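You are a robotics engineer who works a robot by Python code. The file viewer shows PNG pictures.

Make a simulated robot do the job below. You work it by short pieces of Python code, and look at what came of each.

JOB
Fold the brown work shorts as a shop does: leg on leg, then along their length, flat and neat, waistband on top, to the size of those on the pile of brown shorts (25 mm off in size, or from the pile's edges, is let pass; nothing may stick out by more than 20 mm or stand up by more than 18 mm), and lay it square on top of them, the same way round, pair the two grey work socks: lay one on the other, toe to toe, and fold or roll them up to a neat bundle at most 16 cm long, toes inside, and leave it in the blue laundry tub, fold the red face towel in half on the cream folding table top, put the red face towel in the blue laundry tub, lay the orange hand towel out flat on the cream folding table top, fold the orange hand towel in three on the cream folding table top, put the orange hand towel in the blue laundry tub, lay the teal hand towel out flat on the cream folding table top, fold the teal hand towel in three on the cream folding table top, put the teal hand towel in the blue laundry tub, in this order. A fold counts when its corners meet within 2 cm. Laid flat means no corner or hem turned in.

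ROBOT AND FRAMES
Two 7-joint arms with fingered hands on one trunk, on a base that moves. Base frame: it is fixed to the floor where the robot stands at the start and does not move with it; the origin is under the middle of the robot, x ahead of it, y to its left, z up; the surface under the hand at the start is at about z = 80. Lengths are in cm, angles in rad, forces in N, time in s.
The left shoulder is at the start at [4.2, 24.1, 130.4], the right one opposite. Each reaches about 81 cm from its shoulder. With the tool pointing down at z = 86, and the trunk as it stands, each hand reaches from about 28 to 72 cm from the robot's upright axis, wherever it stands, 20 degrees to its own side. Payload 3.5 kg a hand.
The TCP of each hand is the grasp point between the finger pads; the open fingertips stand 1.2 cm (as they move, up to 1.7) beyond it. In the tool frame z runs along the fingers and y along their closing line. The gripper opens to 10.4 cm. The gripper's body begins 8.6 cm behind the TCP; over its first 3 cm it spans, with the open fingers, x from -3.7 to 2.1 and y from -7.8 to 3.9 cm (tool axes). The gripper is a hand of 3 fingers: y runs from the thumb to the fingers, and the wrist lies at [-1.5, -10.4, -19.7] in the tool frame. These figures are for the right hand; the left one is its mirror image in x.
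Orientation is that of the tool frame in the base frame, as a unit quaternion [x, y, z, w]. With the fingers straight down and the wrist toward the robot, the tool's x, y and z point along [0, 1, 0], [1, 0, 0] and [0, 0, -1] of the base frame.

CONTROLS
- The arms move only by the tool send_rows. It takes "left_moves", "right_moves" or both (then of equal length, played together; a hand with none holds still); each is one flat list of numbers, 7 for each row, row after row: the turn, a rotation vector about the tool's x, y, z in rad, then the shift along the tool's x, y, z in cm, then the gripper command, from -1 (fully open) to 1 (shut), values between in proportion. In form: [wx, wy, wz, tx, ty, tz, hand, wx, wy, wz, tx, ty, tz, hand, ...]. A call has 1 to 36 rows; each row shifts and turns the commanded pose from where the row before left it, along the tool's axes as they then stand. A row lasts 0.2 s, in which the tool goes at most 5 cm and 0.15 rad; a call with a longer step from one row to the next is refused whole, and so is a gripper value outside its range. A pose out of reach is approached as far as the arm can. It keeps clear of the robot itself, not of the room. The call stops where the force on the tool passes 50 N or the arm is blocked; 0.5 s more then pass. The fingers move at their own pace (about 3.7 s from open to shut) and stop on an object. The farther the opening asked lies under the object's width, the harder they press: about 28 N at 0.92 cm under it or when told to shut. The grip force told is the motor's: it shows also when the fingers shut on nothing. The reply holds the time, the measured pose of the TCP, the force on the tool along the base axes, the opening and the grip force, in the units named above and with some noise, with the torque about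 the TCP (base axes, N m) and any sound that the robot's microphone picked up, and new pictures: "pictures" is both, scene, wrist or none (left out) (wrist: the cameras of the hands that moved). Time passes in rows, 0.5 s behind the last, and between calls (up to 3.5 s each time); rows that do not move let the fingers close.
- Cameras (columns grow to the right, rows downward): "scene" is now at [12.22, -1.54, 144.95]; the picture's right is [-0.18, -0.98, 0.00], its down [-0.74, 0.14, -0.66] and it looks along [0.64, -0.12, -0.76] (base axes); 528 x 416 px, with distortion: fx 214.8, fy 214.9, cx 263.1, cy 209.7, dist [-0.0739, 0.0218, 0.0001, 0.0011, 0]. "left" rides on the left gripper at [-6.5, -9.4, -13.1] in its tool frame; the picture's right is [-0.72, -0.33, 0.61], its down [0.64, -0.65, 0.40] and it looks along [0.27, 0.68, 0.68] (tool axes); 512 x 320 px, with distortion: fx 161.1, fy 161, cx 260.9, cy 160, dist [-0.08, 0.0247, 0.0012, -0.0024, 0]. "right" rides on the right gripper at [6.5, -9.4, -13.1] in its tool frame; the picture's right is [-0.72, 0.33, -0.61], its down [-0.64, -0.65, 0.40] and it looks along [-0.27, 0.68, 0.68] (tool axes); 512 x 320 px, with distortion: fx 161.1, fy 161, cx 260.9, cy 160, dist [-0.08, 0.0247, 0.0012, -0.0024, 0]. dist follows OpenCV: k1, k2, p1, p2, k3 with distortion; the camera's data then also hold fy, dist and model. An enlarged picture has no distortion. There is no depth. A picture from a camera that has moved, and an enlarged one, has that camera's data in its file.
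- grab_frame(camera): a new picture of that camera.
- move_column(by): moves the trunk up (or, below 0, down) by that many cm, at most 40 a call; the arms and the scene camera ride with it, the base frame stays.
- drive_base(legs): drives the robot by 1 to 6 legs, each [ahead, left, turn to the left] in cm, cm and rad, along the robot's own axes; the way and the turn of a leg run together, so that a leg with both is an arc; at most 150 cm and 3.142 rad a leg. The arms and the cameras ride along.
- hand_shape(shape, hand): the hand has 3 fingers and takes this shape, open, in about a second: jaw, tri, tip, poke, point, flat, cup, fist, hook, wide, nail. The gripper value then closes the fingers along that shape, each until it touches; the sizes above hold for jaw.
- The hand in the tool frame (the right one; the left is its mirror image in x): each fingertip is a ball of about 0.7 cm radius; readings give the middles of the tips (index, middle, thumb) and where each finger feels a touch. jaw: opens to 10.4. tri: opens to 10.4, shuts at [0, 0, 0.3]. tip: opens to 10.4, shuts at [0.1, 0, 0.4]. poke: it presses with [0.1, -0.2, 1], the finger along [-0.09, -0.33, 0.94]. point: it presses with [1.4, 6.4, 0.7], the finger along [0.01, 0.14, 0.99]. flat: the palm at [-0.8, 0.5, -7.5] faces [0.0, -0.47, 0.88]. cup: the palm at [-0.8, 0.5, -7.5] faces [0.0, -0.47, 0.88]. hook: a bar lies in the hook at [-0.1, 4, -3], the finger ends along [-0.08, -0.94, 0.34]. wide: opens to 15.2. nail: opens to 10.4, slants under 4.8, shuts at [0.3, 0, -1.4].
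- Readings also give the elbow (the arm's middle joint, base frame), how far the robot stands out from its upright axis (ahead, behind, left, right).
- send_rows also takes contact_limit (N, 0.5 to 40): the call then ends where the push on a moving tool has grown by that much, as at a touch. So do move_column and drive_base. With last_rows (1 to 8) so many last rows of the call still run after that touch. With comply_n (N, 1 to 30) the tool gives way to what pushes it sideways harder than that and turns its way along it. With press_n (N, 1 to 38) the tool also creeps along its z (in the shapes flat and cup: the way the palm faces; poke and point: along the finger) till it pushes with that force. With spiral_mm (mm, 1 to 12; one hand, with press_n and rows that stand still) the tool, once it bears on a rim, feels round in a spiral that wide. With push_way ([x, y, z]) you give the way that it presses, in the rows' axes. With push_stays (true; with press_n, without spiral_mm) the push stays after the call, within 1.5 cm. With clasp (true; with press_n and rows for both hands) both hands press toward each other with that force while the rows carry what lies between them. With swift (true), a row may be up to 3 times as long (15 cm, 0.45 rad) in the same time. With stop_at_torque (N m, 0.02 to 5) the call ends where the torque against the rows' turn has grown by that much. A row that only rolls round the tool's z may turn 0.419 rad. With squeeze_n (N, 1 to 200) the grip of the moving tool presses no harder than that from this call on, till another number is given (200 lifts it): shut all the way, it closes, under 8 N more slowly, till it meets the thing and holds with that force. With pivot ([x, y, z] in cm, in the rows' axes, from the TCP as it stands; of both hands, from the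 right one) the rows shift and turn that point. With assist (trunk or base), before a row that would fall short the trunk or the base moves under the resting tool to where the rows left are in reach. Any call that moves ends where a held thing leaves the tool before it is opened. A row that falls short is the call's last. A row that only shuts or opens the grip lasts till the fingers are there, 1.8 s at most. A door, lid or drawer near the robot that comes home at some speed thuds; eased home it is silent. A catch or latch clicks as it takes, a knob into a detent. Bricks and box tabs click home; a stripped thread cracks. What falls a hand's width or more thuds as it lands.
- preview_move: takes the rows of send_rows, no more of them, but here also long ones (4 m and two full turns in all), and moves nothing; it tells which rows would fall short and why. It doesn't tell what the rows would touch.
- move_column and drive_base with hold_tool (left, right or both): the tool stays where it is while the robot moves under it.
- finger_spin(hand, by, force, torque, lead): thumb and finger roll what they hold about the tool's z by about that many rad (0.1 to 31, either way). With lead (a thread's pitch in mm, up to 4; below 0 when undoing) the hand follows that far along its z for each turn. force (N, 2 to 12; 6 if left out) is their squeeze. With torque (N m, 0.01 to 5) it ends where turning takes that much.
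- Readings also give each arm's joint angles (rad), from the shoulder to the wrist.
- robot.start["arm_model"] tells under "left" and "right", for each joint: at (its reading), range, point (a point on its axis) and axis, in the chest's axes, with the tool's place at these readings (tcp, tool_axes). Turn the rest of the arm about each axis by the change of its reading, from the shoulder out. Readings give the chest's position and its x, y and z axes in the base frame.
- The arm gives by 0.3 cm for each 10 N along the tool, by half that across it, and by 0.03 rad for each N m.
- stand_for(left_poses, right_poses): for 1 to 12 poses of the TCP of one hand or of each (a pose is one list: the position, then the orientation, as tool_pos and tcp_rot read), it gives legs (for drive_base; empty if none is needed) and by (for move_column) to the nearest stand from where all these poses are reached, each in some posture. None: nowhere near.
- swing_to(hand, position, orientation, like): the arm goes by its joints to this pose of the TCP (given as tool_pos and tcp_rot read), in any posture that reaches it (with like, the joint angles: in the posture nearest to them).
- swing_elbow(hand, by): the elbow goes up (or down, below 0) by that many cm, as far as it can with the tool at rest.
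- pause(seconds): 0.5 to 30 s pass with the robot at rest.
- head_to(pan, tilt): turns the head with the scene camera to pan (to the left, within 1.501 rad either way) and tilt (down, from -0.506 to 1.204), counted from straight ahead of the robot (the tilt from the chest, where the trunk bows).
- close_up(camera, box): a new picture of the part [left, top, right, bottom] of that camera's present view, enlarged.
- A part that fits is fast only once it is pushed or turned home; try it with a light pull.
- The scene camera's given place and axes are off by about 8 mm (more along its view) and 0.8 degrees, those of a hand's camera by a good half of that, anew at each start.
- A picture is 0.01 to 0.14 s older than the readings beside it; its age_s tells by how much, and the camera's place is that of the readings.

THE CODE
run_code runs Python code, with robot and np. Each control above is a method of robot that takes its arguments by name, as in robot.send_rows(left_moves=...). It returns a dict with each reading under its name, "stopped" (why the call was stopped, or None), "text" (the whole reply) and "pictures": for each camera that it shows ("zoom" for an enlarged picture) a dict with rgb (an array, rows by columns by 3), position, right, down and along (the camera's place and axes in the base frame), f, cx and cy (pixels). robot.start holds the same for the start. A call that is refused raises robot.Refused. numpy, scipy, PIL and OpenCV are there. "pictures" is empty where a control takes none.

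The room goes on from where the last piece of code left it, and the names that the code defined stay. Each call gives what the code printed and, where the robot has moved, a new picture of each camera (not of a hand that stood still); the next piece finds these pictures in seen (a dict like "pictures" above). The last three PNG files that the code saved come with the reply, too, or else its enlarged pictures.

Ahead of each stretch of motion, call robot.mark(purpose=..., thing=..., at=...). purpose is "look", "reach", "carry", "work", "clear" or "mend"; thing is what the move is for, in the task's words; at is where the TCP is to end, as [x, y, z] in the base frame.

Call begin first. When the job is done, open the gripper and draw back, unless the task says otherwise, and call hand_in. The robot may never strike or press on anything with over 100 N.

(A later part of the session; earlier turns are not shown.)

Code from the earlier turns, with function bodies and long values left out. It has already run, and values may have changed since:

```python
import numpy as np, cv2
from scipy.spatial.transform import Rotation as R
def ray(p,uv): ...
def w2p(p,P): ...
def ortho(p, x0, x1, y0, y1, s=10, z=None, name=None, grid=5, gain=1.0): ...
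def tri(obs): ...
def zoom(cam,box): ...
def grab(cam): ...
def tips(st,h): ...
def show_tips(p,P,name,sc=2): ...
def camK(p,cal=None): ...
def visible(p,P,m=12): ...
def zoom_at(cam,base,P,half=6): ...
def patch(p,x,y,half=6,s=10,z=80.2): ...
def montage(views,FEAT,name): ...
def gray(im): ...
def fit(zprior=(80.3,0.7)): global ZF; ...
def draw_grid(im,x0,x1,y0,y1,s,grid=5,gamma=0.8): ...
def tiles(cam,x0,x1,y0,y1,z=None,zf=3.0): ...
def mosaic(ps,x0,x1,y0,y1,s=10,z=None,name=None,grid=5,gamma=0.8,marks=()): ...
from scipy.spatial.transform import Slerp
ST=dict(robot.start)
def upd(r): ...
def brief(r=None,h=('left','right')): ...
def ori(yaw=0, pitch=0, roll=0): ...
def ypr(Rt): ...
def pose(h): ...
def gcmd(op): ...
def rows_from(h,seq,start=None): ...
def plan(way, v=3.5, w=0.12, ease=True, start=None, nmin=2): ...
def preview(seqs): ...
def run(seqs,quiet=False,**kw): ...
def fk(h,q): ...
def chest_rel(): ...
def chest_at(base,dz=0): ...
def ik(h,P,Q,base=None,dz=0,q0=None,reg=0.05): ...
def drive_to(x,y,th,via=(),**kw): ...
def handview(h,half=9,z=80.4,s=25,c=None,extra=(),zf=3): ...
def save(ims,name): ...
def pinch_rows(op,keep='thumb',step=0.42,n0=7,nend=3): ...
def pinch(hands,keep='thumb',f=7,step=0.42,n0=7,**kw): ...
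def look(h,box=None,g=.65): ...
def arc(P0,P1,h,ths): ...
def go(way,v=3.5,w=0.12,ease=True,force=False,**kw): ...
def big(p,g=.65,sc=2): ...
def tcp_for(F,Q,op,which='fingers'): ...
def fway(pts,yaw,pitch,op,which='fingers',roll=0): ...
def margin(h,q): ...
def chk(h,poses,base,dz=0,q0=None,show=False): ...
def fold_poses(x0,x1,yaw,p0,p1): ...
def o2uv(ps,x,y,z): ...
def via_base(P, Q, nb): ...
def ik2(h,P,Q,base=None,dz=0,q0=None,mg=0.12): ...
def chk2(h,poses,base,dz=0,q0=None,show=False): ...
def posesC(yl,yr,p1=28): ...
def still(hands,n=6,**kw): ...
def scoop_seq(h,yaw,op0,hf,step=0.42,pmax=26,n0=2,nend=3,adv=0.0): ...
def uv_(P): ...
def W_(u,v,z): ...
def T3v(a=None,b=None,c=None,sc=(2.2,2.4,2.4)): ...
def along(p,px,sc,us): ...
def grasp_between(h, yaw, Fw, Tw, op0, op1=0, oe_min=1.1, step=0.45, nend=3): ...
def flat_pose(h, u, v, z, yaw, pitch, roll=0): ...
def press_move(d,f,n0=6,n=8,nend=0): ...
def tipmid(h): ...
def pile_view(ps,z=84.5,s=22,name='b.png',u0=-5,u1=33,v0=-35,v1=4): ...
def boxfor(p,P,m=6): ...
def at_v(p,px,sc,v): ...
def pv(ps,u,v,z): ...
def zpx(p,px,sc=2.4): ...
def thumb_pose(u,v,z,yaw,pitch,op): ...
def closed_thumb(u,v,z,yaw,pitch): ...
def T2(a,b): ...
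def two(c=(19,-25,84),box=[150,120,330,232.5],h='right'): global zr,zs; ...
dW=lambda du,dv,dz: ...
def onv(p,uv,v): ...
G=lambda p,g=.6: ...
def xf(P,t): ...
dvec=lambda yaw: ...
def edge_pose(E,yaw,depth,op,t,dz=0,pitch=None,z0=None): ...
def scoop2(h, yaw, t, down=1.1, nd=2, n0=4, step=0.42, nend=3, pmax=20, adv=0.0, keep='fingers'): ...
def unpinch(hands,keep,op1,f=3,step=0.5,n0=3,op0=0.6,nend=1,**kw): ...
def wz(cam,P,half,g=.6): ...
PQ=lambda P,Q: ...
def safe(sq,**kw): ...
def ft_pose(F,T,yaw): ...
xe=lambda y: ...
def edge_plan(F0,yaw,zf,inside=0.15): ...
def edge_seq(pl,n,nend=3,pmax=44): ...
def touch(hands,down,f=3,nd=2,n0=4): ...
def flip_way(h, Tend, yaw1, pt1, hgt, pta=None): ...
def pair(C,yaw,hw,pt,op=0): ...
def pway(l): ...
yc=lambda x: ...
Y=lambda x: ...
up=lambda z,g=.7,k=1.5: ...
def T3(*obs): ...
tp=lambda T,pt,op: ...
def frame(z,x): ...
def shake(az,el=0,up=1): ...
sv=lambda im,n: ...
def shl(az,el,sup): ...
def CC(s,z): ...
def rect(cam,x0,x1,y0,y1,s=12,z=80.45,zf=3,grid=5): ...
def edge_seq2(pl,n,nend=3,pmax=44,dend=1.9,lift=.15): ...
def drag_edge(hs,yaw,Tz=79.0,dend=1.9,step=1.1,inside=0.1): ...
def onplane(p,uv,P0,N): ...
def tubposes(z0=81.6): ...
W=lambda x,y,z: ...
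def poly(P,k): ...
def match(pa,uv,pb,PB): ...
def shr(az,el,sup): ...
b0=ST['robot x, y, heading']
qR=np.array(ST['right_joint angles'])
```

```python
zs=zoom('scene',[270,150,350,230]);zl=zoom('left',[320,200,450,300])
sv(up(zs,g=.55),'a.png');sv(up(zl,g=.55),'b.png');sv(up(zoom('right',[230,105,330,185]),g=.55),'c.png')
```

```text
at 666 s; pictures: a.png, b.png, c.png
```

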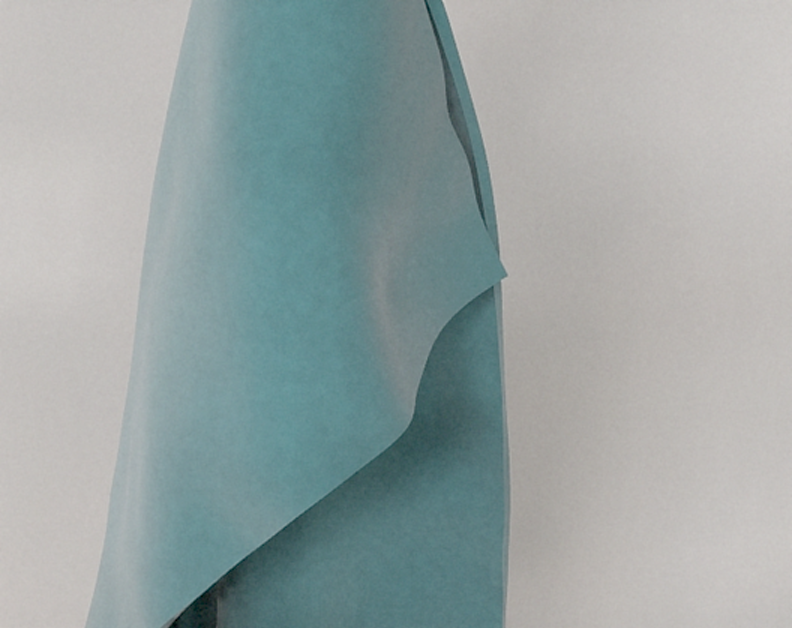

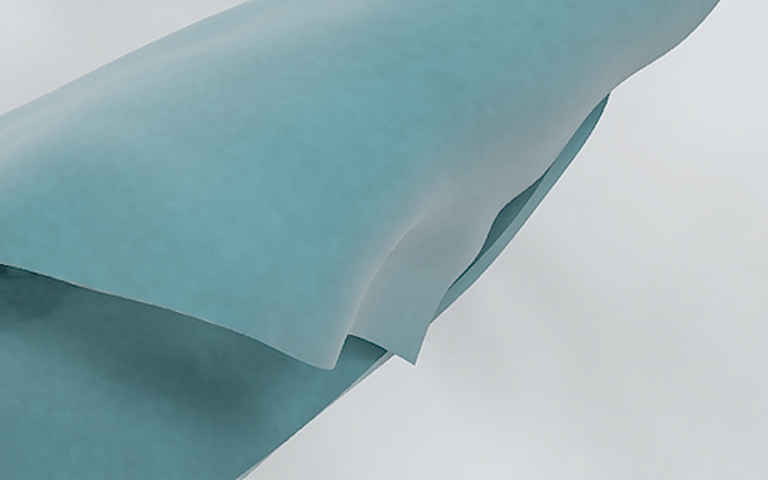

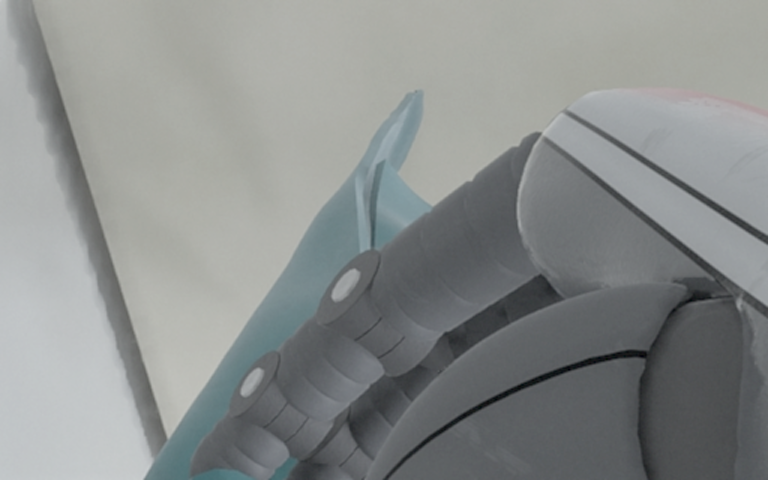

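```python
print('B',T3((zs,(507,276)),(zl,(415,364))))
print('valley',T3((zs,(442,330)),(zl,(349,335))))
print('kink',T3((zs,(412,425)),(zl,(333,370))))
PL=poly([(415,364),(430,325),(450,285),(478,255),(500,210),(545,172),(600,100),(625,80),(680,45),(720,0)],1.5)
for uv in [(486,230),(470,175),(448,110),(440,50)]: print('short',match(zs,np.array(uv)/1.5,zl,PL))
PL=poly([(240,478),(320,412),(392,354),(440,315),(490,265),(550,192),(605,110)],1.5)
for uv in [(507,600),(508,470),(502,350),(497,240),(484,150),(462,60)]: print('long AD',match(zs,np.array(uv)/1.5,zl,PL))
PL=poly([(0,265),(100,290),(200,320),(280,350),(333,370)],1.5)
for uv in [(380,452),(300,512),(220,580)]: print('long BC',match(zs,np.array(uv)/1.5,zl,PL))
ps=grab('scene');pl=grab('left')
print('D',T3((ps,(324*1.5,261*1.5)),(zl,(0,0))) if 0 else onplane(ps,(324*1.5,261*1.5),[98,0,0],[1,0,0]))
print('left low',T3((ps,(267*1.5,256*1.5)),(pl,(227*1.5,262*1.5))))
```

```text
B (array([ 94.8 , -41.49, 118.2 ]), [0.23, 0.23])
valley (array([ 93.  , -39.15, 117.12]), [0.21, 0.21])
kink (array([ 88.24, -37.35, 116.36]), [0.24, 0.24])
short (array([ 95.63, -41.03, 119.33]), np.float64(0.0), array([285.46, 219.8 ]))
short (array([ 96.1 , -40.38, 121.05]), np.float64(0.01), array([302.95, 186.84]))
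short (array([ 96.  , -39.36, 123.27]), np.float64(0.0), array([329.63, 147.57]))
short (array([ 96.06, -38.87, 125.19]), np.float64(0.01), array([357.84, 119.3 ]))
long AD (array([ 86.31, -39.07, 112.36]), np.float64(3.36), array([160.  , 318.67]))
long AD (array([ 94.59, -42.38, 111.06]), np.float64(0.85), array([160.  , 318.67]))
long AD (array([ 96.99, -42.62, 114.21]), np.float64(0.0), array([207.83, 279.21]))
long AD (array([ 97.08, -41.88, 118.34]), np.float64(0.0), array([268.1, 230.5]))
long AD (array([ 96.67, -40.88, 121.69]), np.float64(0.0), array([317.37, 185.96]))
long AD (array([ 96.38, -39.68, 124.77]), np.float64(0.01), array([359.59, 136.61]))
long BC (array([ 86.17, -36.13, 116.56]), np.float64(0.18), array([221.96, 246.65]))
long BC (array([ 85.07, -33.87, 115.15]), np.float64(0.0), array([150.36, 219.72]))
long BC (array([ 85.03, -31.71, 112.79]), np.float64(0.0), array([ 57.24, 190.98]))
D [ 98.   -46.7   88.16]
left low (array([100.84, -27.25,  87.83]), [0.01, 0.01])
at 666 s; pictures: none, as the robot has not moved
```

```python
print({k:v for k,v in ST.items() if 'trunk' in k})
pR,QR=pose('right');qR=np.array(ST['right_joint angles']);qL=np.array(ST['left_joint angles']);b0=ST['robot x, y, heading']
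Pb=np.array([93.8,-40.1,118.7])
for D in [(0,10,0),(-4,10,0),(-4,16,0),(-8,16,0),(-4,22,0),(-8,10,-4),(-8,18,-4)]:
    q,e,_=ik2('right',pR+D,QR,b0,0,qR,mg=.03);row=[]
    for az,el in [(-42,45),(-42,60),(-42,75),(-42,90)]:
        q2,e2,_=ik2('left',Pb+D,shake(az,min(el,89),-1),b0,0,qL,mg=.05);row.append(round(e2,1))
    print(D,'R',q.round(2),round(e,1),'L',row,q2.round(2))
```

```text
{'trunk travel left (down, up)': [-33.5, 41.9]}
(0, 10, 0) R [ 2.03 -0.31 -0.4   0.45  0.39 -1.8   2.97] 2.0 L [np.float64(10.7), np.float64(16.8), np.float64(22.7), np.float64(8.0)] [ 1.2  -0.34 -1.57  0.45  1.92  1.73  1.66]
(-4, 10, 0) R [ 2.   -0.32 -0.31  0.59  0.3  -1.95  2.97] 1.2 L [np.float64(10.0), np.float64(16.3), np.float64(22.1), np.float64(5.8)] [ 1.2  -0.34 -1.67  0.5   1.99  1.84  1.62]
(-4, 16, 0) R [ 2.06 -0.37 -0.4   0.45  0.43 -1.83  2.97] 4.4 L [np.float64(8.4), np.float64(14.4), np.float64(0.0), np.float64(2.9)] [ 1.19 -0.29 -1.6   0.45  1.95  1.84  1.72]
(-8, 16, 0) R [ 2.11 -0.37 -0.42  0.45  0.5  -1.91  2.97] 5.2 L [np.float64(7.8), np.float64(13.9), np.float64(0.0), np.float64(0.6)] [ 1.2  -0.3  -1.76  0.49  2.08  1.96  1.7 ]
(-4, 22, 0) R [ 2.07 -0.37 -0.58  0.45  0.65 -1.74  2.97] 8.1 L [np.float64(6.8), np.float64(12.5), np.float64(0.0), np.float64(0.7)] [ 1.06 -0.24 -1.01  0.45  1.35  1.7   1.8 ]
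(-8, 10, -4) R [ 1.94 -0.34 -0.32  0.63  0.3  -1.98  2.97] 4.8 L [np.float64(10.9), np.float64(17.1), np.float64(22.9), np.float64(5.3)] [ 1.15 -0.33 -1.8   0.55  2.05  1.96  1.62]
(-8, 18, -4) R [ 1.87 -0.37 -0.37  0.76  0.35 -1.98  2.97] 6.7 L [np.float64(8.9), np.float64(14.8), np.float64(0.0), np.float64(1.2)] [ 1.11 -0.27 -1.71  0.45  2.01  1.96  1.78]
at 666 s; pictures: none, as the robot has not moved
```

```python
print({k:v for k,v in ST.items() if 'chest' in k}); print({k:v for k,v in robot.start.items() if 'chest' in k or 'trunk' in k})
def ik3(h,P,Q,dz,q0,mg=.05,dx=0): 
    return ik2(h,np.array(P,float)-[dx,0,dz],Q,None,0,q0,mg)
for dz in (22,30,38):
    for P in ([80,-36,134],[84,-44,134]):
        print(dz,P)
        for pt,rl in [(0,0),(0,-25),(15,-15),(-15,-35)]:
            best=None;q0=[1.2,.5,-1,1.5,.3,-1.5,1.5]
            for yw_ in range(-40,-200,-15):
                q,e,pts=ik3('right',P,ori(yw_,pt,rl),dz,q0,dx=-3);q0=q
                if e<.3: best=(yw_,q.round(2).tolist())
            print('   ',pt,rl,best)
```

```text
{'chest position': [34.28, -26.72, 124.16], 'chest axes': [[0.9949, -0.0017, -0.1006], [0.0017, 1.0, 0.0], [0.1006, -0.0002, 0.9949]]}
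{'trunk travel left (down, up)': [-39.9, 35.5], 'chest position': [2.24, -0.0, 130.48], 'chest axes': [[0.9981, 0.0, -0.0621], [0.0, 1.0, 0.0], [0.0621, 0.0, 0.9981]]}
22 [80, -36, 134]
    0 0 (-115, [2.12, -0.24, -2.43, 0.73, 2.29, -1.96, 2.64])
    0 -25 (-70, [2.07, -0.3, -2.43, 0.65, 2.06, -1.96, 1.69])
    15 -15 (-70, [2.11, -0.27, -2.29, 0.93, 1.8, -1.96, 2.03])
    -15 -35 (-160, [2.0, 0.12, -2.27, 0.67, 2.81, -1.89, 2.95])
22 [84, -44, 134]
    0 0 (-115, [2.05, -0.11, -2.42, 0.63, 2.11, -1.96, 2.45])
    0 -25 (-70, [1.98, -0.14, -2.28, 0.55, 1.77, -1.96, 1.52])
    15 -15 (-70, [2.04, -0.05, -2.17, 0.97, 1.53, -1.96, 1.93])
    -15 -35 (-40, [1.93, -0.01, -1.93, 0.71, 1.45, -1.92, 0.99])
30 [80, -36, 134]
    0 0 (-130, [1.89, -0.28, -2.47, 0.53, 2.34, -1.96, 2.84])
    0 -25 (-70, [1.85, -0.23, -2.16, 0.68, 1.73, -1.96, 1.82])
    15 -15 (-70, [1.89, -0.24, -2.19, 0.94, 1.6, -1.95, 2.15])
    -15 -35 (-160, [1.91, 0.13, -2.34, 0.76, 2.8, -1.71, 2.9])
30 [84, -44, 134]
    0 0 (-115, [1.83, -0.01, -2.05, 0.71, 1.73, -1.96, 2.6])
    0 -25 (-70, [1.77, -0.07, -1.98, 0.62, 1.42, -1.96, 1.64])
    15 -15 (-85, [1.79, -0.24, -2.39, 0.49, 1.69, -1.96, 1.95])
    -15 -35 (-175, [1.84, 0.24, -2.34, 0.55, 2.81, -1.78, 2.94])
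38 [80, -36, 134]
    0 0 (-130, [1.62, -0.23, -2.05, 0.45, 1.83, -1.96, 2.9])
    0 -25 (-70, [1.58, -0.24, -1.89, 0.55, 1.33, -1.96, 1.82])
    15 -15 (-70, [1.63, -0.24, -2.07, 0.82, 1.33, -1.96, 2.17])
    -15 -35 (-160, [1.69, 0.13, -2.17, 0.66, 2.59, -1.66, 2.88])
38 [84, -44, 134]
    0 0 (-115, [1.57, -0.01, -1.74, 0.62, 1.33, -1.96, 2.6])
    0 -25 (-70, [1.5, -0.11, -1.57, 0.46, 0.9, -1.94, 1.59])
    15 -15 (-70, [1.57, -0.02, -1.87, 0.86, 1.03, -1.96, 2.02])
    -15 -35 (-175, [1.63, 0.23, -2.11, 0.45, 2.57, -1.72, 2.91])
at 666 s; pictures: none, as the robot has not moved
```

```python
def coneaz(Q,a,b=0):
    e=np.array([np.sin(np.radians(a)),np.sin(np.radians(b)),np.cos(np.radians(a))]);e/=np.linalg.norm(e)
    ew=Q.apply(e);ax=np.cross(ew,[0,0,-1]);Rm=R.from_rotvec(ax/max(np.linalg.norm(ax),1e-9)*np.arccos(np.clip(-ew[2],-1,1)))
    u=np.cross(e,[1,0,0]);u=np.cross(np.cross(e,[0,1,0]),e);y=(Rm*Q).apply(u);return np.degrees(np.arctan2(y[1],y[0]))
S=[ori(15,42),shr(10,-20,0),pose('right')[1]]
for a in (0,20,40,60,80):
  for b in (0,-30,-60,-90):
    print(a,b,[round(coneaz(Q,a,b)) for Q in S],round(coneaz(ori(-160,-15,-35),a,b)))
```

```text
0 0 [15, -80, -137] -155
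0 -30 [15, -61, -131] -164
0 -60 [15, -51, -127] -169
0 -90 [15, -48, -125] -171
20 0 [23, -80, -149] -158
20 -30 [26, -53, -140] -162
20 -60 [28, -39, -132] -164
20 -90 [29, -35, -130] -165
40 0 [31, -80, -163] -161
40 -30 [38, -43, -149] -159
40 -60 [42, -24, -138] -159
40 -90 [43, -19, -135] -159
60 0 [40, -80, -179] -163
60 -30 [51, -26, -161] -157
60 -60 [57, -3, -146] -154
60 -90 [58, 3, -141] -152
80 0 [51, -80, 162] -166
80 -30 [66, 3, -176] -155
80 -60 [73, 29, -157] -148
80 -90 [75, 34, -150] -146
at 666 s; pictures: none, as the robot has not moved
```

```python
robot.mark(purpose='work',thing='teal hand towel (turn its second corner toward the left hand)',at=[84,-40,134])
pR,QR=pose('right');q0=np.array(ST['right_joint angles']);pL,QL=pose('left');q1=np.array(ST['left_joint angles'])
for dz in (8,16,24,30):
    q0,e,_=ik3('right',pR,QR,dz,q0,mg=.03,dx=-.15*dz);q1,e1,_=ik3('left',pL,QL,dz,q1,mg=.03,dx=-.15*dz);print(dz,q0.round(2),round(e,1),q1.round(2),round(e1,1))
```

```text
8 [ 1.72 -0.02 -0.53  0.92  0.51 -1.92  2.97] 0.0 [ 0.28  0.15 -0.94  1.96 -1.26 -1.23  2.83] 0.0
16 [ 1.49 -0.02 -0.49  1.07  0.4  -1.86  2.97] 0.0 [ 0.08 -0.   -0.71  1.76 -1.49 -0.92  2.97] 1.7
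24 [ 1.32 -0.   -0.5   1.11  0.35 -1.73  2.96] 0.0 [ 0.07 -0.02 -0.64  1.64 -1.45 -0.84  2.97] 5.9
30 [ 1.22 -0.02 -0.48  1.07  0.28 -1.61  2.93] 0.0 [ 0.08 -0.03 -0.59  1.53 -1.43 -0.76  2.97] 9.1
at 666 s; pictures: none, as the robot has not moved
```

```python
q1=np.array(ST['left_joint angles'])
for dz in (0,8,16,24,28):
    q1,e1,_=ik3('left',[76,-19,113],shake(-12,-38,-1),dz,q1,mg=.05,dx=-.15*dz);print(dz,q1.round(2),round(e1,1))
q00=np.array([1.22,-.02,-.48,1.07,.28,-1.61,2.93])
for P in ([88,-38,134],[84,-38,133]):
  for o in [(-120,-40,20),(-120,-20,10),(-125,-10,0),(-135,-15,-10),(-120,0,0),(-150,-20,-20),(-100,0,0)]:
    q,e,pts=ik3('right',P,ori(*o),28,q00,mg=.04,dx=-4);print(P,o,q.round(2),round(e,1))
for az,el in [(0,-35),(20,-35),(40,-35),(20,-50),(40,-50),(60,-50)]:
    q,e,pts=ik3('left',[81,-36,110],shake(az,el,-1),28,q1,mg=.04,dx=-4);print('L',az,el,q.round(2),round(e,1))
```

```text
0 [ 0.5  -0.09 -0.82  2.29 -0.95 -1.96  1.79] 5.7
8 [ 0.46 -0.03 -0.88  2.15 -0.89 -1.96  2.  ] 1.9
16 [ 0.44  0.05 -0.96  1.97 -0.8  -1.9   2.26] 0.0
24 [ 0.3   0.02 -0.87  1.75 -0.88 -1.62  2.4 ] 0.0
28 [ 0.27  0.   -0.85  1.61 -0.91 -1.51  2.49] 0.0
[88, -38, 134] (-120, -40, 20) [ 1.27  0.16 -0.77  1.3   0.63 -1.97  2.96] 1.1
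[88, -38, 134] (-120, -20, 10) [ 1.63  0.   -1.27  0.73  1.06 -1.97  2.8 ] 0.0
[88, -38, 134] (-125, -10, 0) [ 1.76 -0.11 -1.68  0.45  1.49 -1.97  2.68] 3.1
[88, -38, 134] (-135, -15, -10) [ 1.75 -0.03 -1.59  0.45  1.62 -1.97  2.75] 3.9
[88, -38, 134] (-120, 0, 0) [ 1.82 -0.18 -2.05  0.45  1.74 -1.97  2.59] 4.9
[88, -38, 134] (-150, -20, -20) [ 1.68  0.05 -1.32  0.45  1.59 -1.97  2.9 ] 3.5
[88, -38, 134] (-100, 0, 0) [ 1.74 -0.18 -1.71  0.45  1.24 -1.97  2.26] 2.4
[84, -38, 133] (-120, -40, 20) [ 1.16  0.22 -0.75  1.47  0.63 -1.97  2.96] 3.9
[84, -38, 133] (-120, -20, 10) [ 1.64  0.13 -1.4   0.99  1.26 -1.97  2.96] 1.4
[84, -38, 133] (-125, -10, 0) [ 1.78 -0.13 -1.87  0.45  1.71 -1.97  2.71] 0.0
[84, -38, 133] (-135, -15, -10) [ 1.77 -0.05 -1.77  0.45  1.82 -1.97  2.77] 0.7
[84, -38, 133] (-120, 0, 0) [ 1.83 -0.22 -2.24  0.45  1.96 -1.97  2.61] 1.9
[84, -38, 133] (-150, -20, -20) [ 1.7   0.04 -1.5   0.45  1.77 -1.97  2.91] 0.3
[84, -38, 133] (-100, 0, 0) [ 1.79 -0.15 -1.91  0.61  1.5  -1.97  2.4 ] 0.0
L 0 -35 [ 0.82 -0.27 -1.36  0.97 -0.32 -1.71  2.96] 9.0
L 20 -35 [ 0.81 -0.33 -1.17  0.92 -0.38 -1.87  2.96] 14.4
L 40 -35 [ 0.8  -0.36 -0.95  0.88 -0.47 -1.97  2.96] 19.9
L 20 -50 [ 0.97 -0.36 -1.23  0.78  0.01 -1.84  2.96] 12.3
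L 40 -50 [ 0.91 -0.36 -0.94  0.8  -0.16 -1.97  2.96] 17.6
L 60 -50 [ 0.91 -0.36 -0.64  0.74 -0.27 -1.97  2.96] 23.4
at 666 s; pictures: none, as the robot has not moved
```

```python
pR,QR=pose('right');qR=np.array(ST['right_joint angles']);Pb=np.array([93.9,-39.5,118.8]);b0=ST['robot x, y, heading']
for D,rz in [((0,0,0),0),((-3,6,0),0),((-3,8,4),0),((-6,10,4),8),((-6,14,4),15),((-8,18,4),22),((-10,20,4),25),((-6,20,2),25)]:
    Rz=R.from_euler('z',rz,degrees=True);q,e,_=ik2('right',pR+D,Rz*QR,b0,0,qR,mg=.03);P=pR+D+Rz.apply(Pb-pR);row=[]
    for yw_,pt in [(10,115),(10,130),(25,115),(25,130),(25,145),(40,130)]:
        best=min([(ik2('left',P,ori(yw_+rz,pt),b0,0,q0,mg=.05)[1],i) for i,q0 in enumerate([[1,.1,-.8,1.2,1,1.2,-.5],[1,.3,-1.2,1.2,-1,.8,1.5],[1,.1,-.8,1.2,0,1.2,0]])]);row.append(round(float(best[0]),1))
    print(D,rz,'R',q.round(2),round(e,1),'L',row)
```

```text
(0, 0, 0) 0 R [ 2.04 -0.05 -0.72  0.57  0.77 -1.85  2.94] 0.0 L [4.5, 7.2, 6.8, 8.5, 10.7, 10.1]
(-3, 6, 0) 0 R [ 1.96 -0.24 -0.37  0.67  0.37 -1.98  2.97] 0.1 L [0.0, 2.7, 2.0, 3.9, 6.5, 5.4]
(-3, 8, 4) 0 R [ 2.13 -0.28 -0.42  0.45  0.45 -1.89  2.97] 1.3 L [0.0, 0.6, 0.0, 1.8, 4.5, 3.3]
(-6, 10, 4) 8 R [ 2.16 -0.23 -0.63  0.52  0.77 -1.91  2.96] 0.0 L [0.0, 0.0, 0.0, 0.4, 2.4, 2.0]
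(-6, 14, 4) 15 R [ 2.19 -0.26 -0.77  0.45  0.97 -1.81  2.9 ] 0.8 L [0.0, 0.0, 0.0, 0.0, 1.5, 1.1]
(-8, 18, 4) 22 R [ 2.23 -0.29 -0.89  0.45  1.16 -1.76  2.87] 0.9 L [0.0, 0.0, 0.0, 0.0, 0.0, 0.0]
(-10, 20, 4) 25 R [ 2.27 -0.3  -1.02  0.45  1.34 -1.74  2.88] 0.5 L [0.0, 0.0, 0.0, 0.0, 0.0, 0.0]
(-6, 20, 2) 25 R [ 2.17 -0.3  -0.92  0.45  1.18 -1.68  2.83] 1.8 L [0.0, 0.0, 0.0, 0.0, 1.3, 1.2]
at 666 s; pictures: none, as the robot has not moved
```

```python
Rz=R.from_euler('z',8,degrees=True);D=np.array([-6,10,4.]);P=pR+D+Rz.apply(Pb-pR);print(P)
QLg=ori(28,122);pL,QL=pose('left');sl=Slerp([0,1],R.concatenate([QL,QLg]));sr=Slerp([0,1],R.concatenate([QR,Rz*QR]))
pre=P-5.0*dvec(28)+[0,0,-8]
way={'left':[([72,-26,110],sl(.45),3.4),([76,-31,111],sl(.85),3.3),(pre,QLg,3.2)],'right':[(pR+.12*D,sr(.12),0),(pR+.62*D,sr(.62),0),(pR+D,sr(1),0)]}
sq=plan(way,v=1.6,w=0.125);print(len(sq['left']),np.degrees((QL.inv()*QLg).magnitude()));_=preview(sq)
```

```text
[ 88.35 -29.91 122.8 ]
22 118.04602939414669
preview: every row is in reach
left fingertips at the last pose, as now bent (base frame): [[83.3, -33.3, 117.1], [82.5, -31.8, 117.1], [85.3, -31.5, 112.9]]
right fingertips at the last pose, as now bent (base frame): [[91.6, -27.1, 140.3], [90.4, -25.8, 140.0], [91.2, -26.1, 141.4]]
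at 666 s; pictures: scene
```

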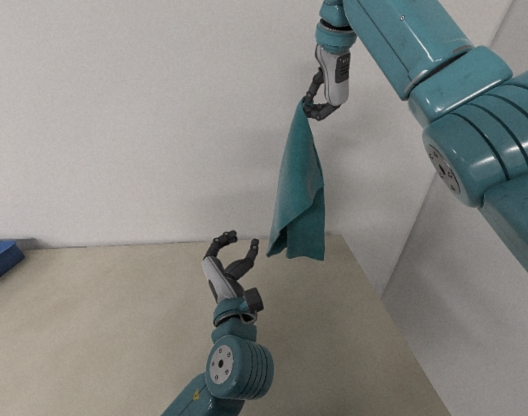

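```python
robot.mark(purpose='reach',thing='teal hand towel (second corner)',at=[float(x) for x in pre])
r=safe(sq);upd(robot.pause(seconds=2.0))
zs=wz('scene',P,38);zl=wz('left',P,65)
sv(up(zs,g=.55),'a.png');sv(up(zl,g=.55),'b.png')
```

```text
t 670.8 stopped: None base [30.53, -26.78, -0.002] chest [34.29, -26.71, 124.14]
  left pos [83.86, -32.28, 114.83] ypr [-152.3   57.7 -179.8] F [0.9, -3.5, 9.1] open 3.25 grip 0.0 q [ 0.96 -0.38 -1.37  0.52 -1.94 -1.85  1.8 ] elb [57.1, -16.4, 106.6]
  right pos [91.08, -26.42, 141.01] ypr [-111.   -58.2   31.7] F [-2.8, 1.4, 0.9] open 0.29 grip 13.7 q [ 2.19 -0.19 -0.84  0.52  1.   -1.86  3.  ] elb [60.6, -43.0, 140.1]
  >> left joints allow a turn about the tool's z of: [2.618, 0.0] | right joints allow a turn about the tool's z of: [0.175, -5.061]
at 673 s; pictures: scene, right, left, a.png, b.png
```

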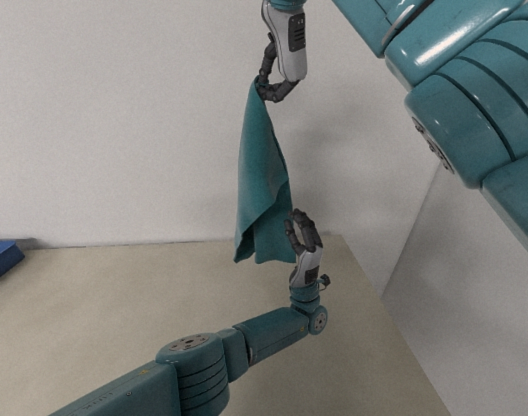

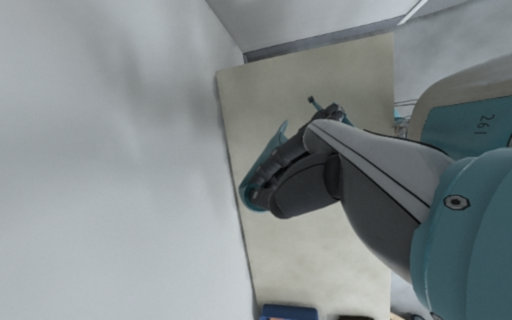

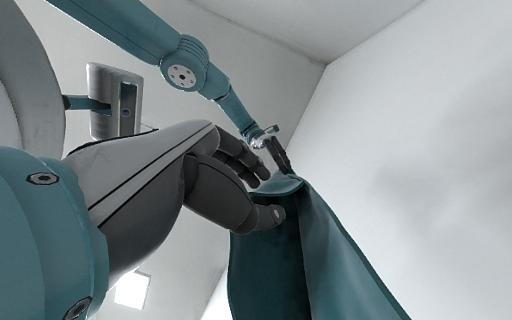

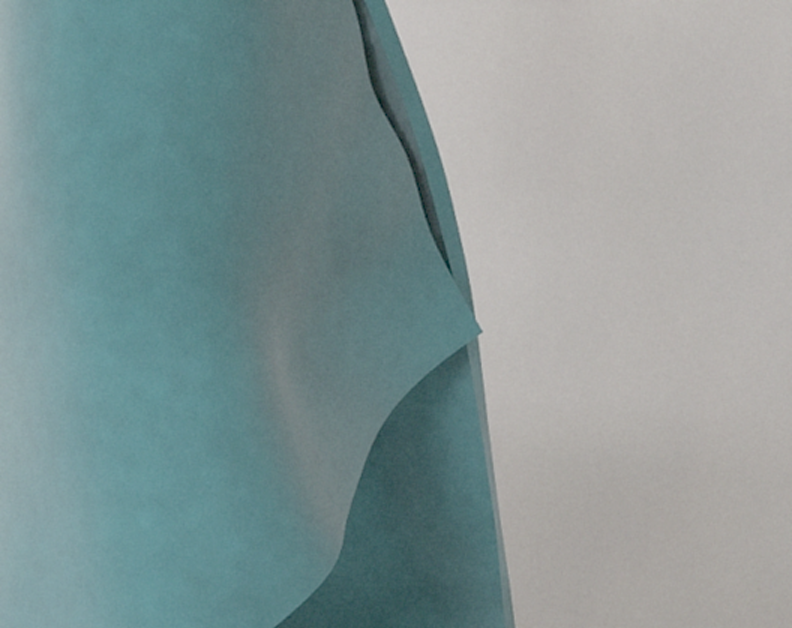

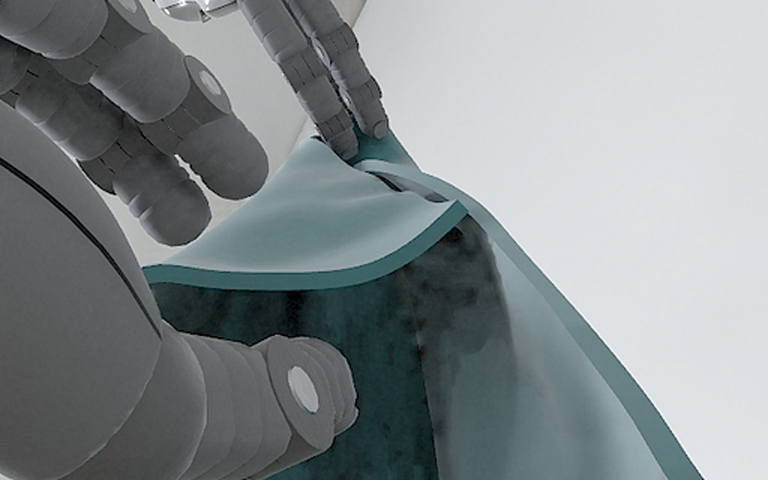

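```python
print('B',T3((zs,(483,331)),(zl,(457,200))))
PL=poly([(457,200),(430,222),(400,248),(365,265),(320,273),(260,273),(200,269),(145,266)],1.5)
for uv in [(450,355),(420,381),(392,410),(372,445),(355,490),(345,535)]: print('hem',match(zs,np.array(uv)/1.5,zl,PL))
PL=poly([(420,172),(470,205),(520,258),(580,325),(640,400),(690,475)],1.5)
for uv in [(440,160),(462,260),(478,380),(494,500),(508,610)]: print('AD',match(zs,np.array(uv)/1.5,zl,PL))
print(zl['position'])
```

```text
B (array([ 89.66, -31.96, 121.91]), [0.0, 0.0])
hem (array([ 89.11, -31.21, 121.59]), np.float64(0.0), array([284.94, 149.49]))
hem (array([ 88.61, -30.55, 121.21]), np.float64(0.01), array([267.18, 164.88]))
hem (array([ 87.82, -29.91, 120.9 ]), np.float64(0.0), array([241.98, 176.91]))
hem (array([ 86.68, -29.43, 120.63]), np.float64(0.0), array([209.43, 182.  ]))
hem (array([ 85.07, -29.  , 120.41]), np.float64(0.0), array([164.45, 181.41]))
hem (array([ 83.6 , -28.74, 120.17]), np.float64(0.0), array([124.03, 178.83]))
AD (array([ 90.06, -30.87, 125.6 ]), np.float64(0.0), array([286.68, 119.07]))
AD (array([ 90.25, -31.48, 123.31]), np.float64(0.0), array([306.71, 132.29]))
AD (array([ 90.42, -32.01, 120.41]), np.float64(0.0), array([333.28, 157.81]))
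AD (array([ 90.4 , -32.56, 117.4 ]), np.float64(0.0), array([363.67, 190.99]))
AD (array([ 90.31, -33.07, 114.52]), np.float64(0.0), array([400.74, 234.26]))
[ 81.55 -40.81  99.98]
at 673 s; pictures: none, as the robot has not moved
```

```python
Tt=np.array([88.7,-29.15,122.1]);nn=dvec(58)
for yw_,pt in [(35,122),(30,122),(28,118)]:
    Qg=ori(yw_,pt);f=lambda T:(tcp_for(T,Qg,3.4,'thumb'),Qg,3.4)
    way={'left':[f(Tt-2.0*nn-[0,0,4.0]),f(Tt-0.3*nn-[0,0,2.5]),f(Tt-[0,0,1.3]),f(Tt)]}
    sq=plan(way,v=0.9);print(yw_,pt,len(sq['left']));_=preview(sq)
```

```text
35 122 14
preview: every row is in reach
left fingertips at the last pose, as now bent (base frame): [[87.1, -31.1, 126.2], [86.1, -29.7, 126.2], [88.7, -29.2, 122.1]]
30 122 14
preview: every row is in reach
left fingertips at the last pose, as now bent (base frame): [[86.9, -30.9, 126.2], [86.0, -29.5, 126.2], [88.7, -29.2, 122.1]]
28 118 14
preview: every row is in reach
left fingertips at the last pose, as now bent (base frame): [[87.1, -30.7, 126.3], [86.3, -29.2, 126.4], [88.7, -29.2, 122.1]]
at 673 s; pictures: scene
```

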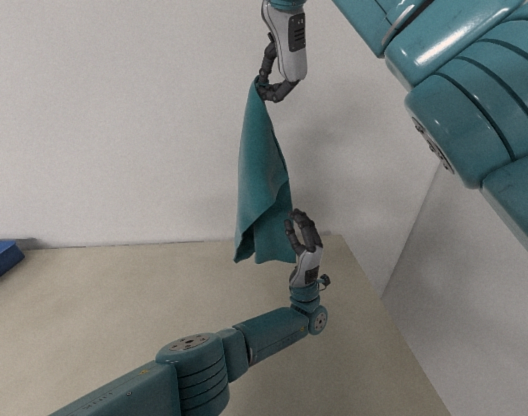

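```python
Qg=ori(36,124);f=lambda T:(tcp_for(T,Qg,3.4,'thumb'),Qg,3.4)
way={'left':[f(Tt-2.0*nn-[0,0,4.0]),f(Tt-0.3*nn-[0,0,2.5]),f(Tt-[0,0,1.3]),f(Tt)]}
robot.mark(purpose='reach',thing='teal hand towel (second corner)',at=[float(x) for x in way['left'][-1][0]])
r=go(way,v=0.9)
zs=wz('scene',[88,-30,122],38);zl=wz('left',[88,-30,122],60)
sv(up(zs,g=.55),'a.png');sv(up(zl,g=.55),'b.png');print(tips(ST,'left').round(2))
```

```text
t 676.3 stopped: None base [30.53, -26.79, -0.002] chest [34.3, -26.72, 124.1]
  left pos [87.43, -30.18, 123.95] ypr [-143.6   56.   179.5] F [1.4, -3.4, 8.6] open 3.34 grip 0.0 q [ 1.22 -0.27 -1.54  0.72 -1.64 -1.81  1.56] elb [61.8, -13.4, 111.6]
  >> left joints allow a turn about the tool's z of: [2.967, 0.0]
[[ 86.92 -31.34 126.15]
 [ 85.85 -29.88 126.18]
 [ 88.77 -29.21 122.06]]
at 677 s; pictures: scene, left, a.png, b.png
```

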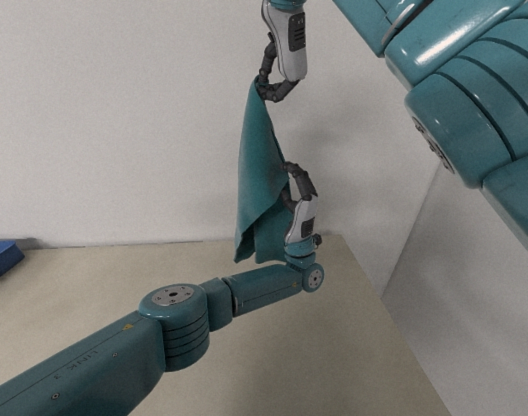

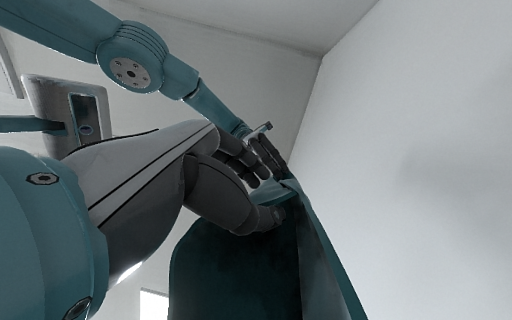

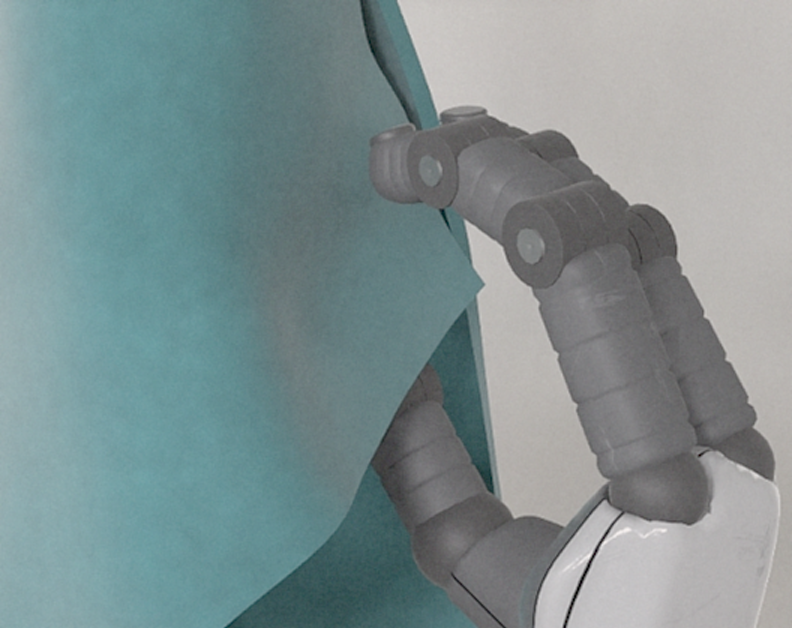

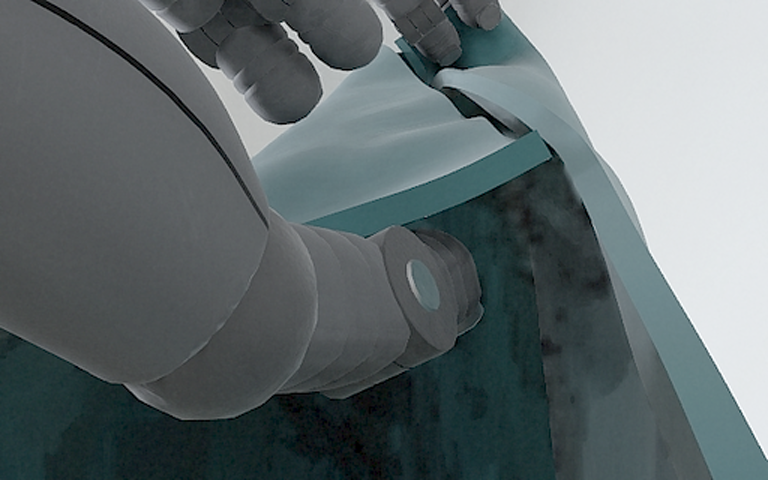

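```python
p0,Q0=pose('left');ops=[2.9,2.4,1.9,1.4,.9,.4,0,0,0,0]
sq={'left':[(p0+Q0.apply([0,-(3.35-max(o,.5))/2,0])+np.array([0,0,.45])*min(1,(i+1)/5),Q0,o) for i,o in enumerate(ops)]}
r=safe(sq,squeeze_n=14);print(ST['left_fingertips'])
zs=wz('scene',[88,-30,122],38);zl=wz('left',[88,-30,122],60)
sv(up(zs,g=.55),'a.png');sv(up(zl,g=.55),'b.png')
```

```text
t 679.2 stopped: None base [30.53, -26.79, -0.002] chest [34.3, -26.72, 124.1]
  left pos [88.11, -29.69, 123.19] ypr [-143.8   56.   179.8] F [1.4, -3.6, 9.6] open 0.39 grip 14.1 q [ 1.21 -0.28 -1.54  0.65 -1.63 -1.82  1.62] elb [61.6, -13.9, 111.5]
  >> left joints allow a turn about the tool's z of: [3.142, 0.0]
[[-0.52, 0.62, 0.33], [1.1, 0.79, 0.4], [-0.06, -0.87, 0.18]]
at 680 s; pictures: scene, left, a.png, b.png
```

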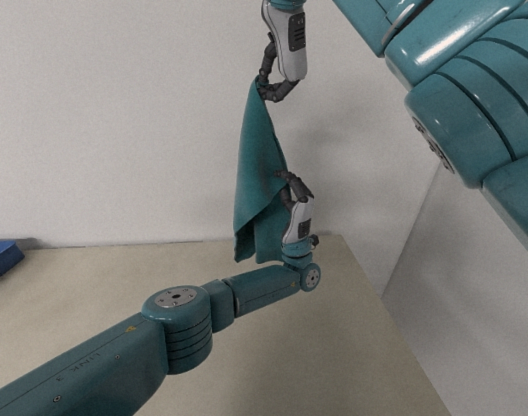

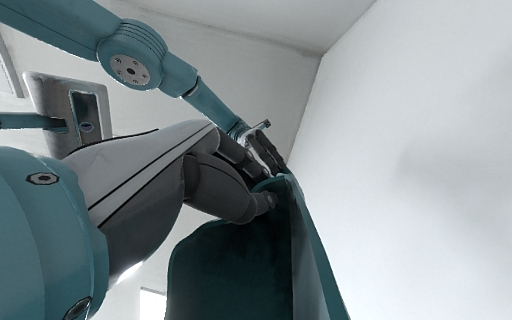

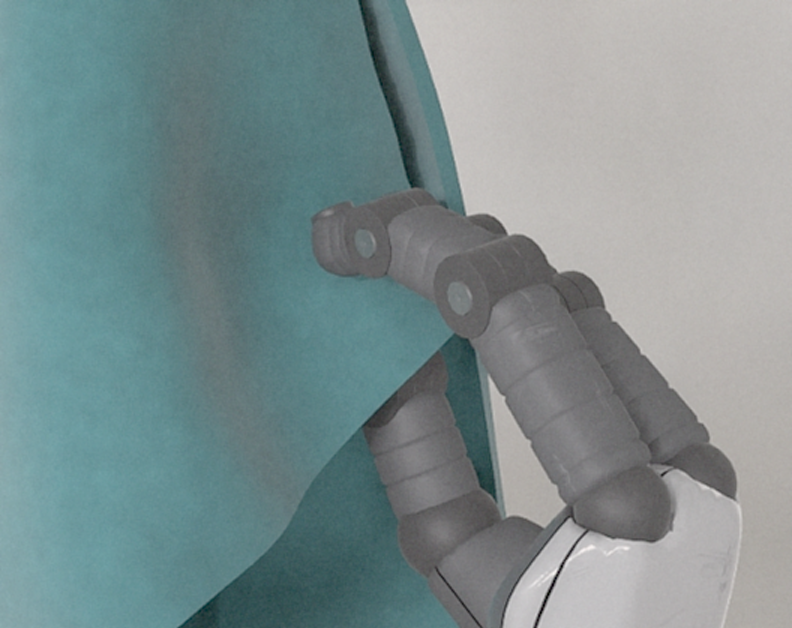

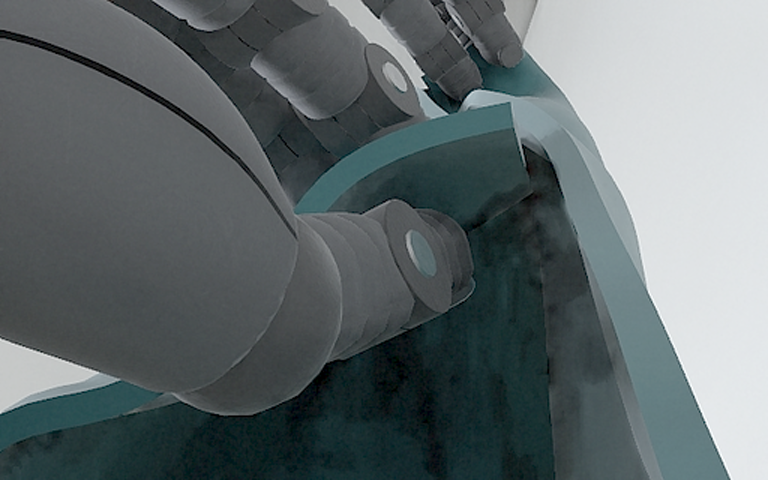

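```python
pL,QL=pose('left');pR,QR=pose('right')
QRs=[shr(28,-24,45),shr(18,-20,5),shr(10,-28,-42),ori(6,48)]
PRs=[np.array(x,float) for x in [(93,-29.5,139.5),(94.5,-32.5,138),(95.5,-34,137),(96,-34,136)]]
rel=[(-9,-1,-15.5),(-11.5,8,-13.5),(-7.5,18,-7.5),(-1.8,23.3,0)]
QLs=[ori(15,118),ori(-20,100),ori(-45,72),ori(-52,48)]
way={'right':[(p,Q,0) for p,Q in zip(PRs,QRs)],'left':[(p+np.array(d_),Q,0) for p,d_,Q in zip(PRs,rel,QLs)]}
sq=plan(way,v=1.8,w=0.1)
print(len(sq['left']),[round(float(np.linalg.norm(a[0]-b[0])),1) for a,b in zip(sq['left'],sq['right'])])
_=preview(sq)
```

```text
30 [18.3, 18.1, 18.0, 18.0, 18.0, 17.9, 17.9, 18.0, 18.1, 18.4, 18.8, 19.3, 19.6, 19.9, 20.0, 20.1, 20.2, 20.4, 20.6, 20.8, 21.0, 21.2, 21.5, 21.7, 22.0, 22.4, 22.7, 23.0, 23.3, 23.4]
preview: every row is in reach
left fingertips at the last pose, as now bent (base frame): [[94.1, -11.5, 136.2], [95.5, -10.7, 136.3], [93.9, -10.3, 135.2]]
right fingertips at the last pose, as now bent (base frame): [[96.7, -33.3, 136.3], [96.8, -35.1, 136.3], [95.8, -34.0, 135.6]]
at 680 s; pictures: scene
```

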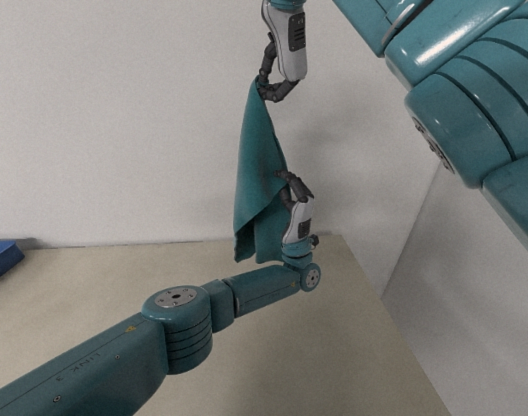

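```python
robot.mark(purpose='work',thing='teal hand towel (spread it open)',at=[96,-34,136])
r=safe({h:sq[h][:24] for h in sq})
sv(up(zoom('scene',[150,50,400,310]),g=.6),'a.png');sv(np.hstack([look('left',g=.5),look('right',g=.5)]),'b.png')
```

```text
t 685.1 stopped: None base [30.52, -26.79, -0.002] chest [34.3, -26.73, 124.13]
  right pos [95.75, -34.0, 136.5] ypr [-34.8  46.1  36.1] F [-3.2, 1.8, 1.3] open 0.25 grip 14.4 q [ 2.24  0.38 -1.8   1.65  0.53 -1.31  2.03] elb [61.0, -59.3, 139.1]
  left pos [90.43, -13.42, 132.04] ypr [-48.7  62.3   0.9] F [-3.8, 1.1, 3.9] open 0.16 grip 13.9 q [ 1.66  0.98 -1.3   1.75 -1.01  0.12  2.63] elb [55.4, 20.9, 124.6]
  >> left joints allow a turn about the tool's z of: [6.283, 0.0] | right joints allow a turn about the tool's z of: [1.745, -2.793]
at 687 s; pictures: scene, right, left, a.png, b.png
```

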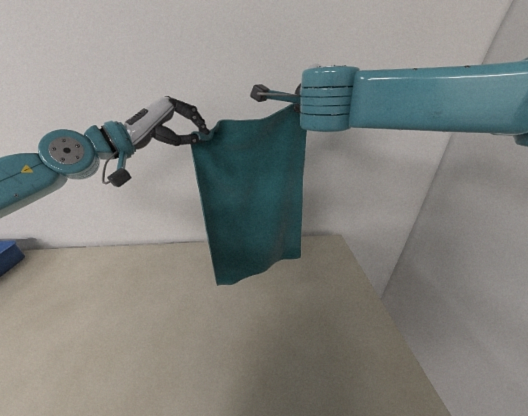

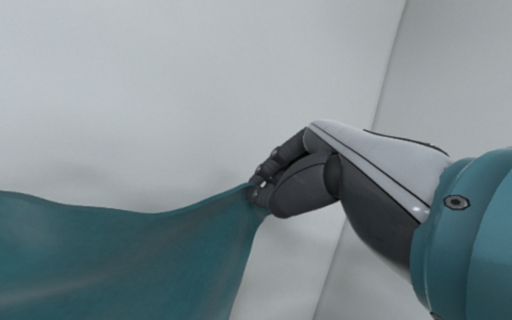

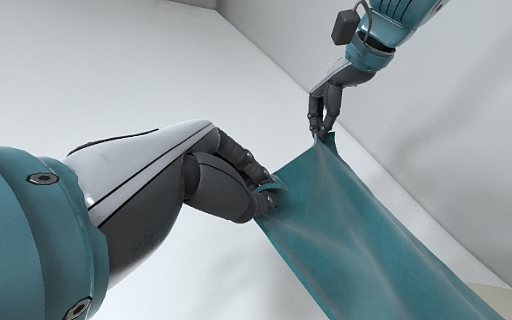

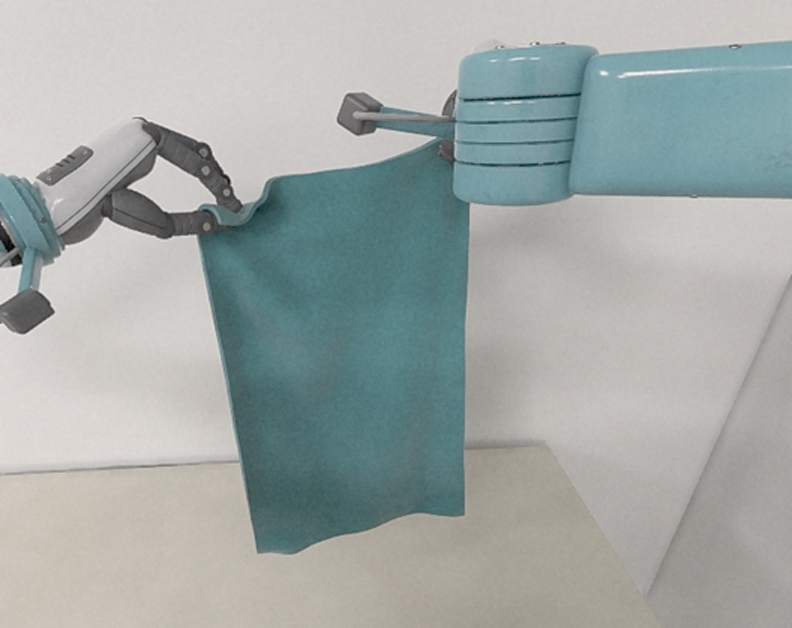

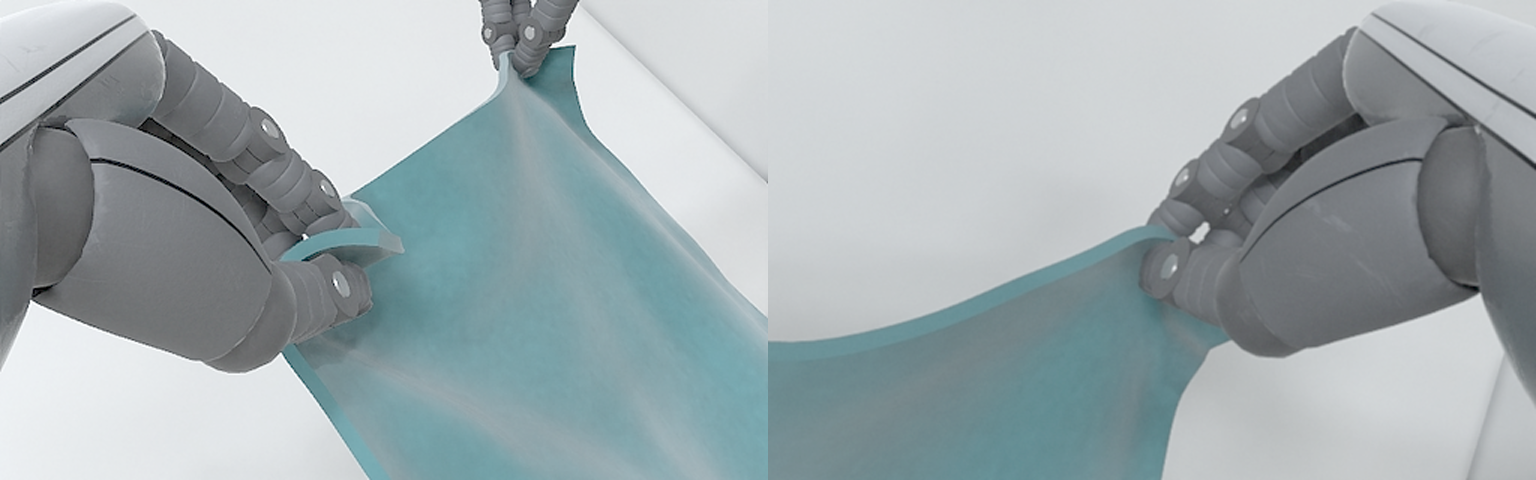

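```python
d=dvec(4.4);n=dvec(94.4);C0=np.array([97.5,-22.0,0])
def TT(s,z,hw,oL,oR,off=(0,-1.2)):
    c=C0+s*d+[0,0,z];return {'left':(c+hw*n+off[0]*d+[0,0,off[1]],ori(*oL),0),'right':(c-hw*n,ori(*oR),0)}
L=[TT(-0.8,134,11.55,(-48,46),(0,46,8)),TT(0,128.5,11.6,(-46,40),(5,44)),TT(-1.8,125,11.6,(-46,38),(5,42)),TT(-14,113.5,11.6,(-46,36),(5,40),(.3,-1)),TT(-31,97,11.6,(-46,33),(5,36),(.6,-.7))]
sq=plan(pway(L),v=2.0,w=0.1);print(len(sq['left']));_=preview(sq)
q0=np.array(ST['left_joint angles'])
for x in L:
    q0,e,pts=ik2('left',*x['left'][:2],None,0,q0,mg=.03);print(q0.round(2),round(e,1),pts[3].round(0))
```

```text
32
preview: right hand would fall short: row 30, 31, 32 (row 30: the arm would meet the robot's body; short by 1.7 cm and 0.0 rad; the last pose is in reach with the trunk moved by 5.0 cm; with assist the robot looks for a place from which the rows are in reach)
left fingertips at the last pose, as now bent (base frame): [[66.3, -13.6, 96.2], [67.5, -12.4, 96.2], [65.8, -12.2, 95.6]]
right fingertips at the last pose, as now bent (base frame): [[68.3, -35.1, 97.3], [68.2, -36.9, 97.2], [67.1, -35.6, 96.7]]
[ 1.86  0.8  -1.36  1.31 -0.95  0.58  2.6 ] 0.0 [ 59.  17. 129.]
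[ 1.82  0.8  -1.41  1.33 -1.06  0.57  2.68] 0.0 [ 59.  17. 128.]
[ 1.77  0.86 -1.43  1.47 -1.15  0.52  2.76] 0.0 [ 58.  18. 127.]
[ 2.39  0.98 -2.53  2.08 -1.01 -0.17  2.8 ] 0.0 [ 52.  21. 134.]
[ 1.74  1.22 -2.49  2.46 -0.86 -0.59  1.98] 0.0 [ 48.  25. 122.]
at 689 s; pictures: scene
```

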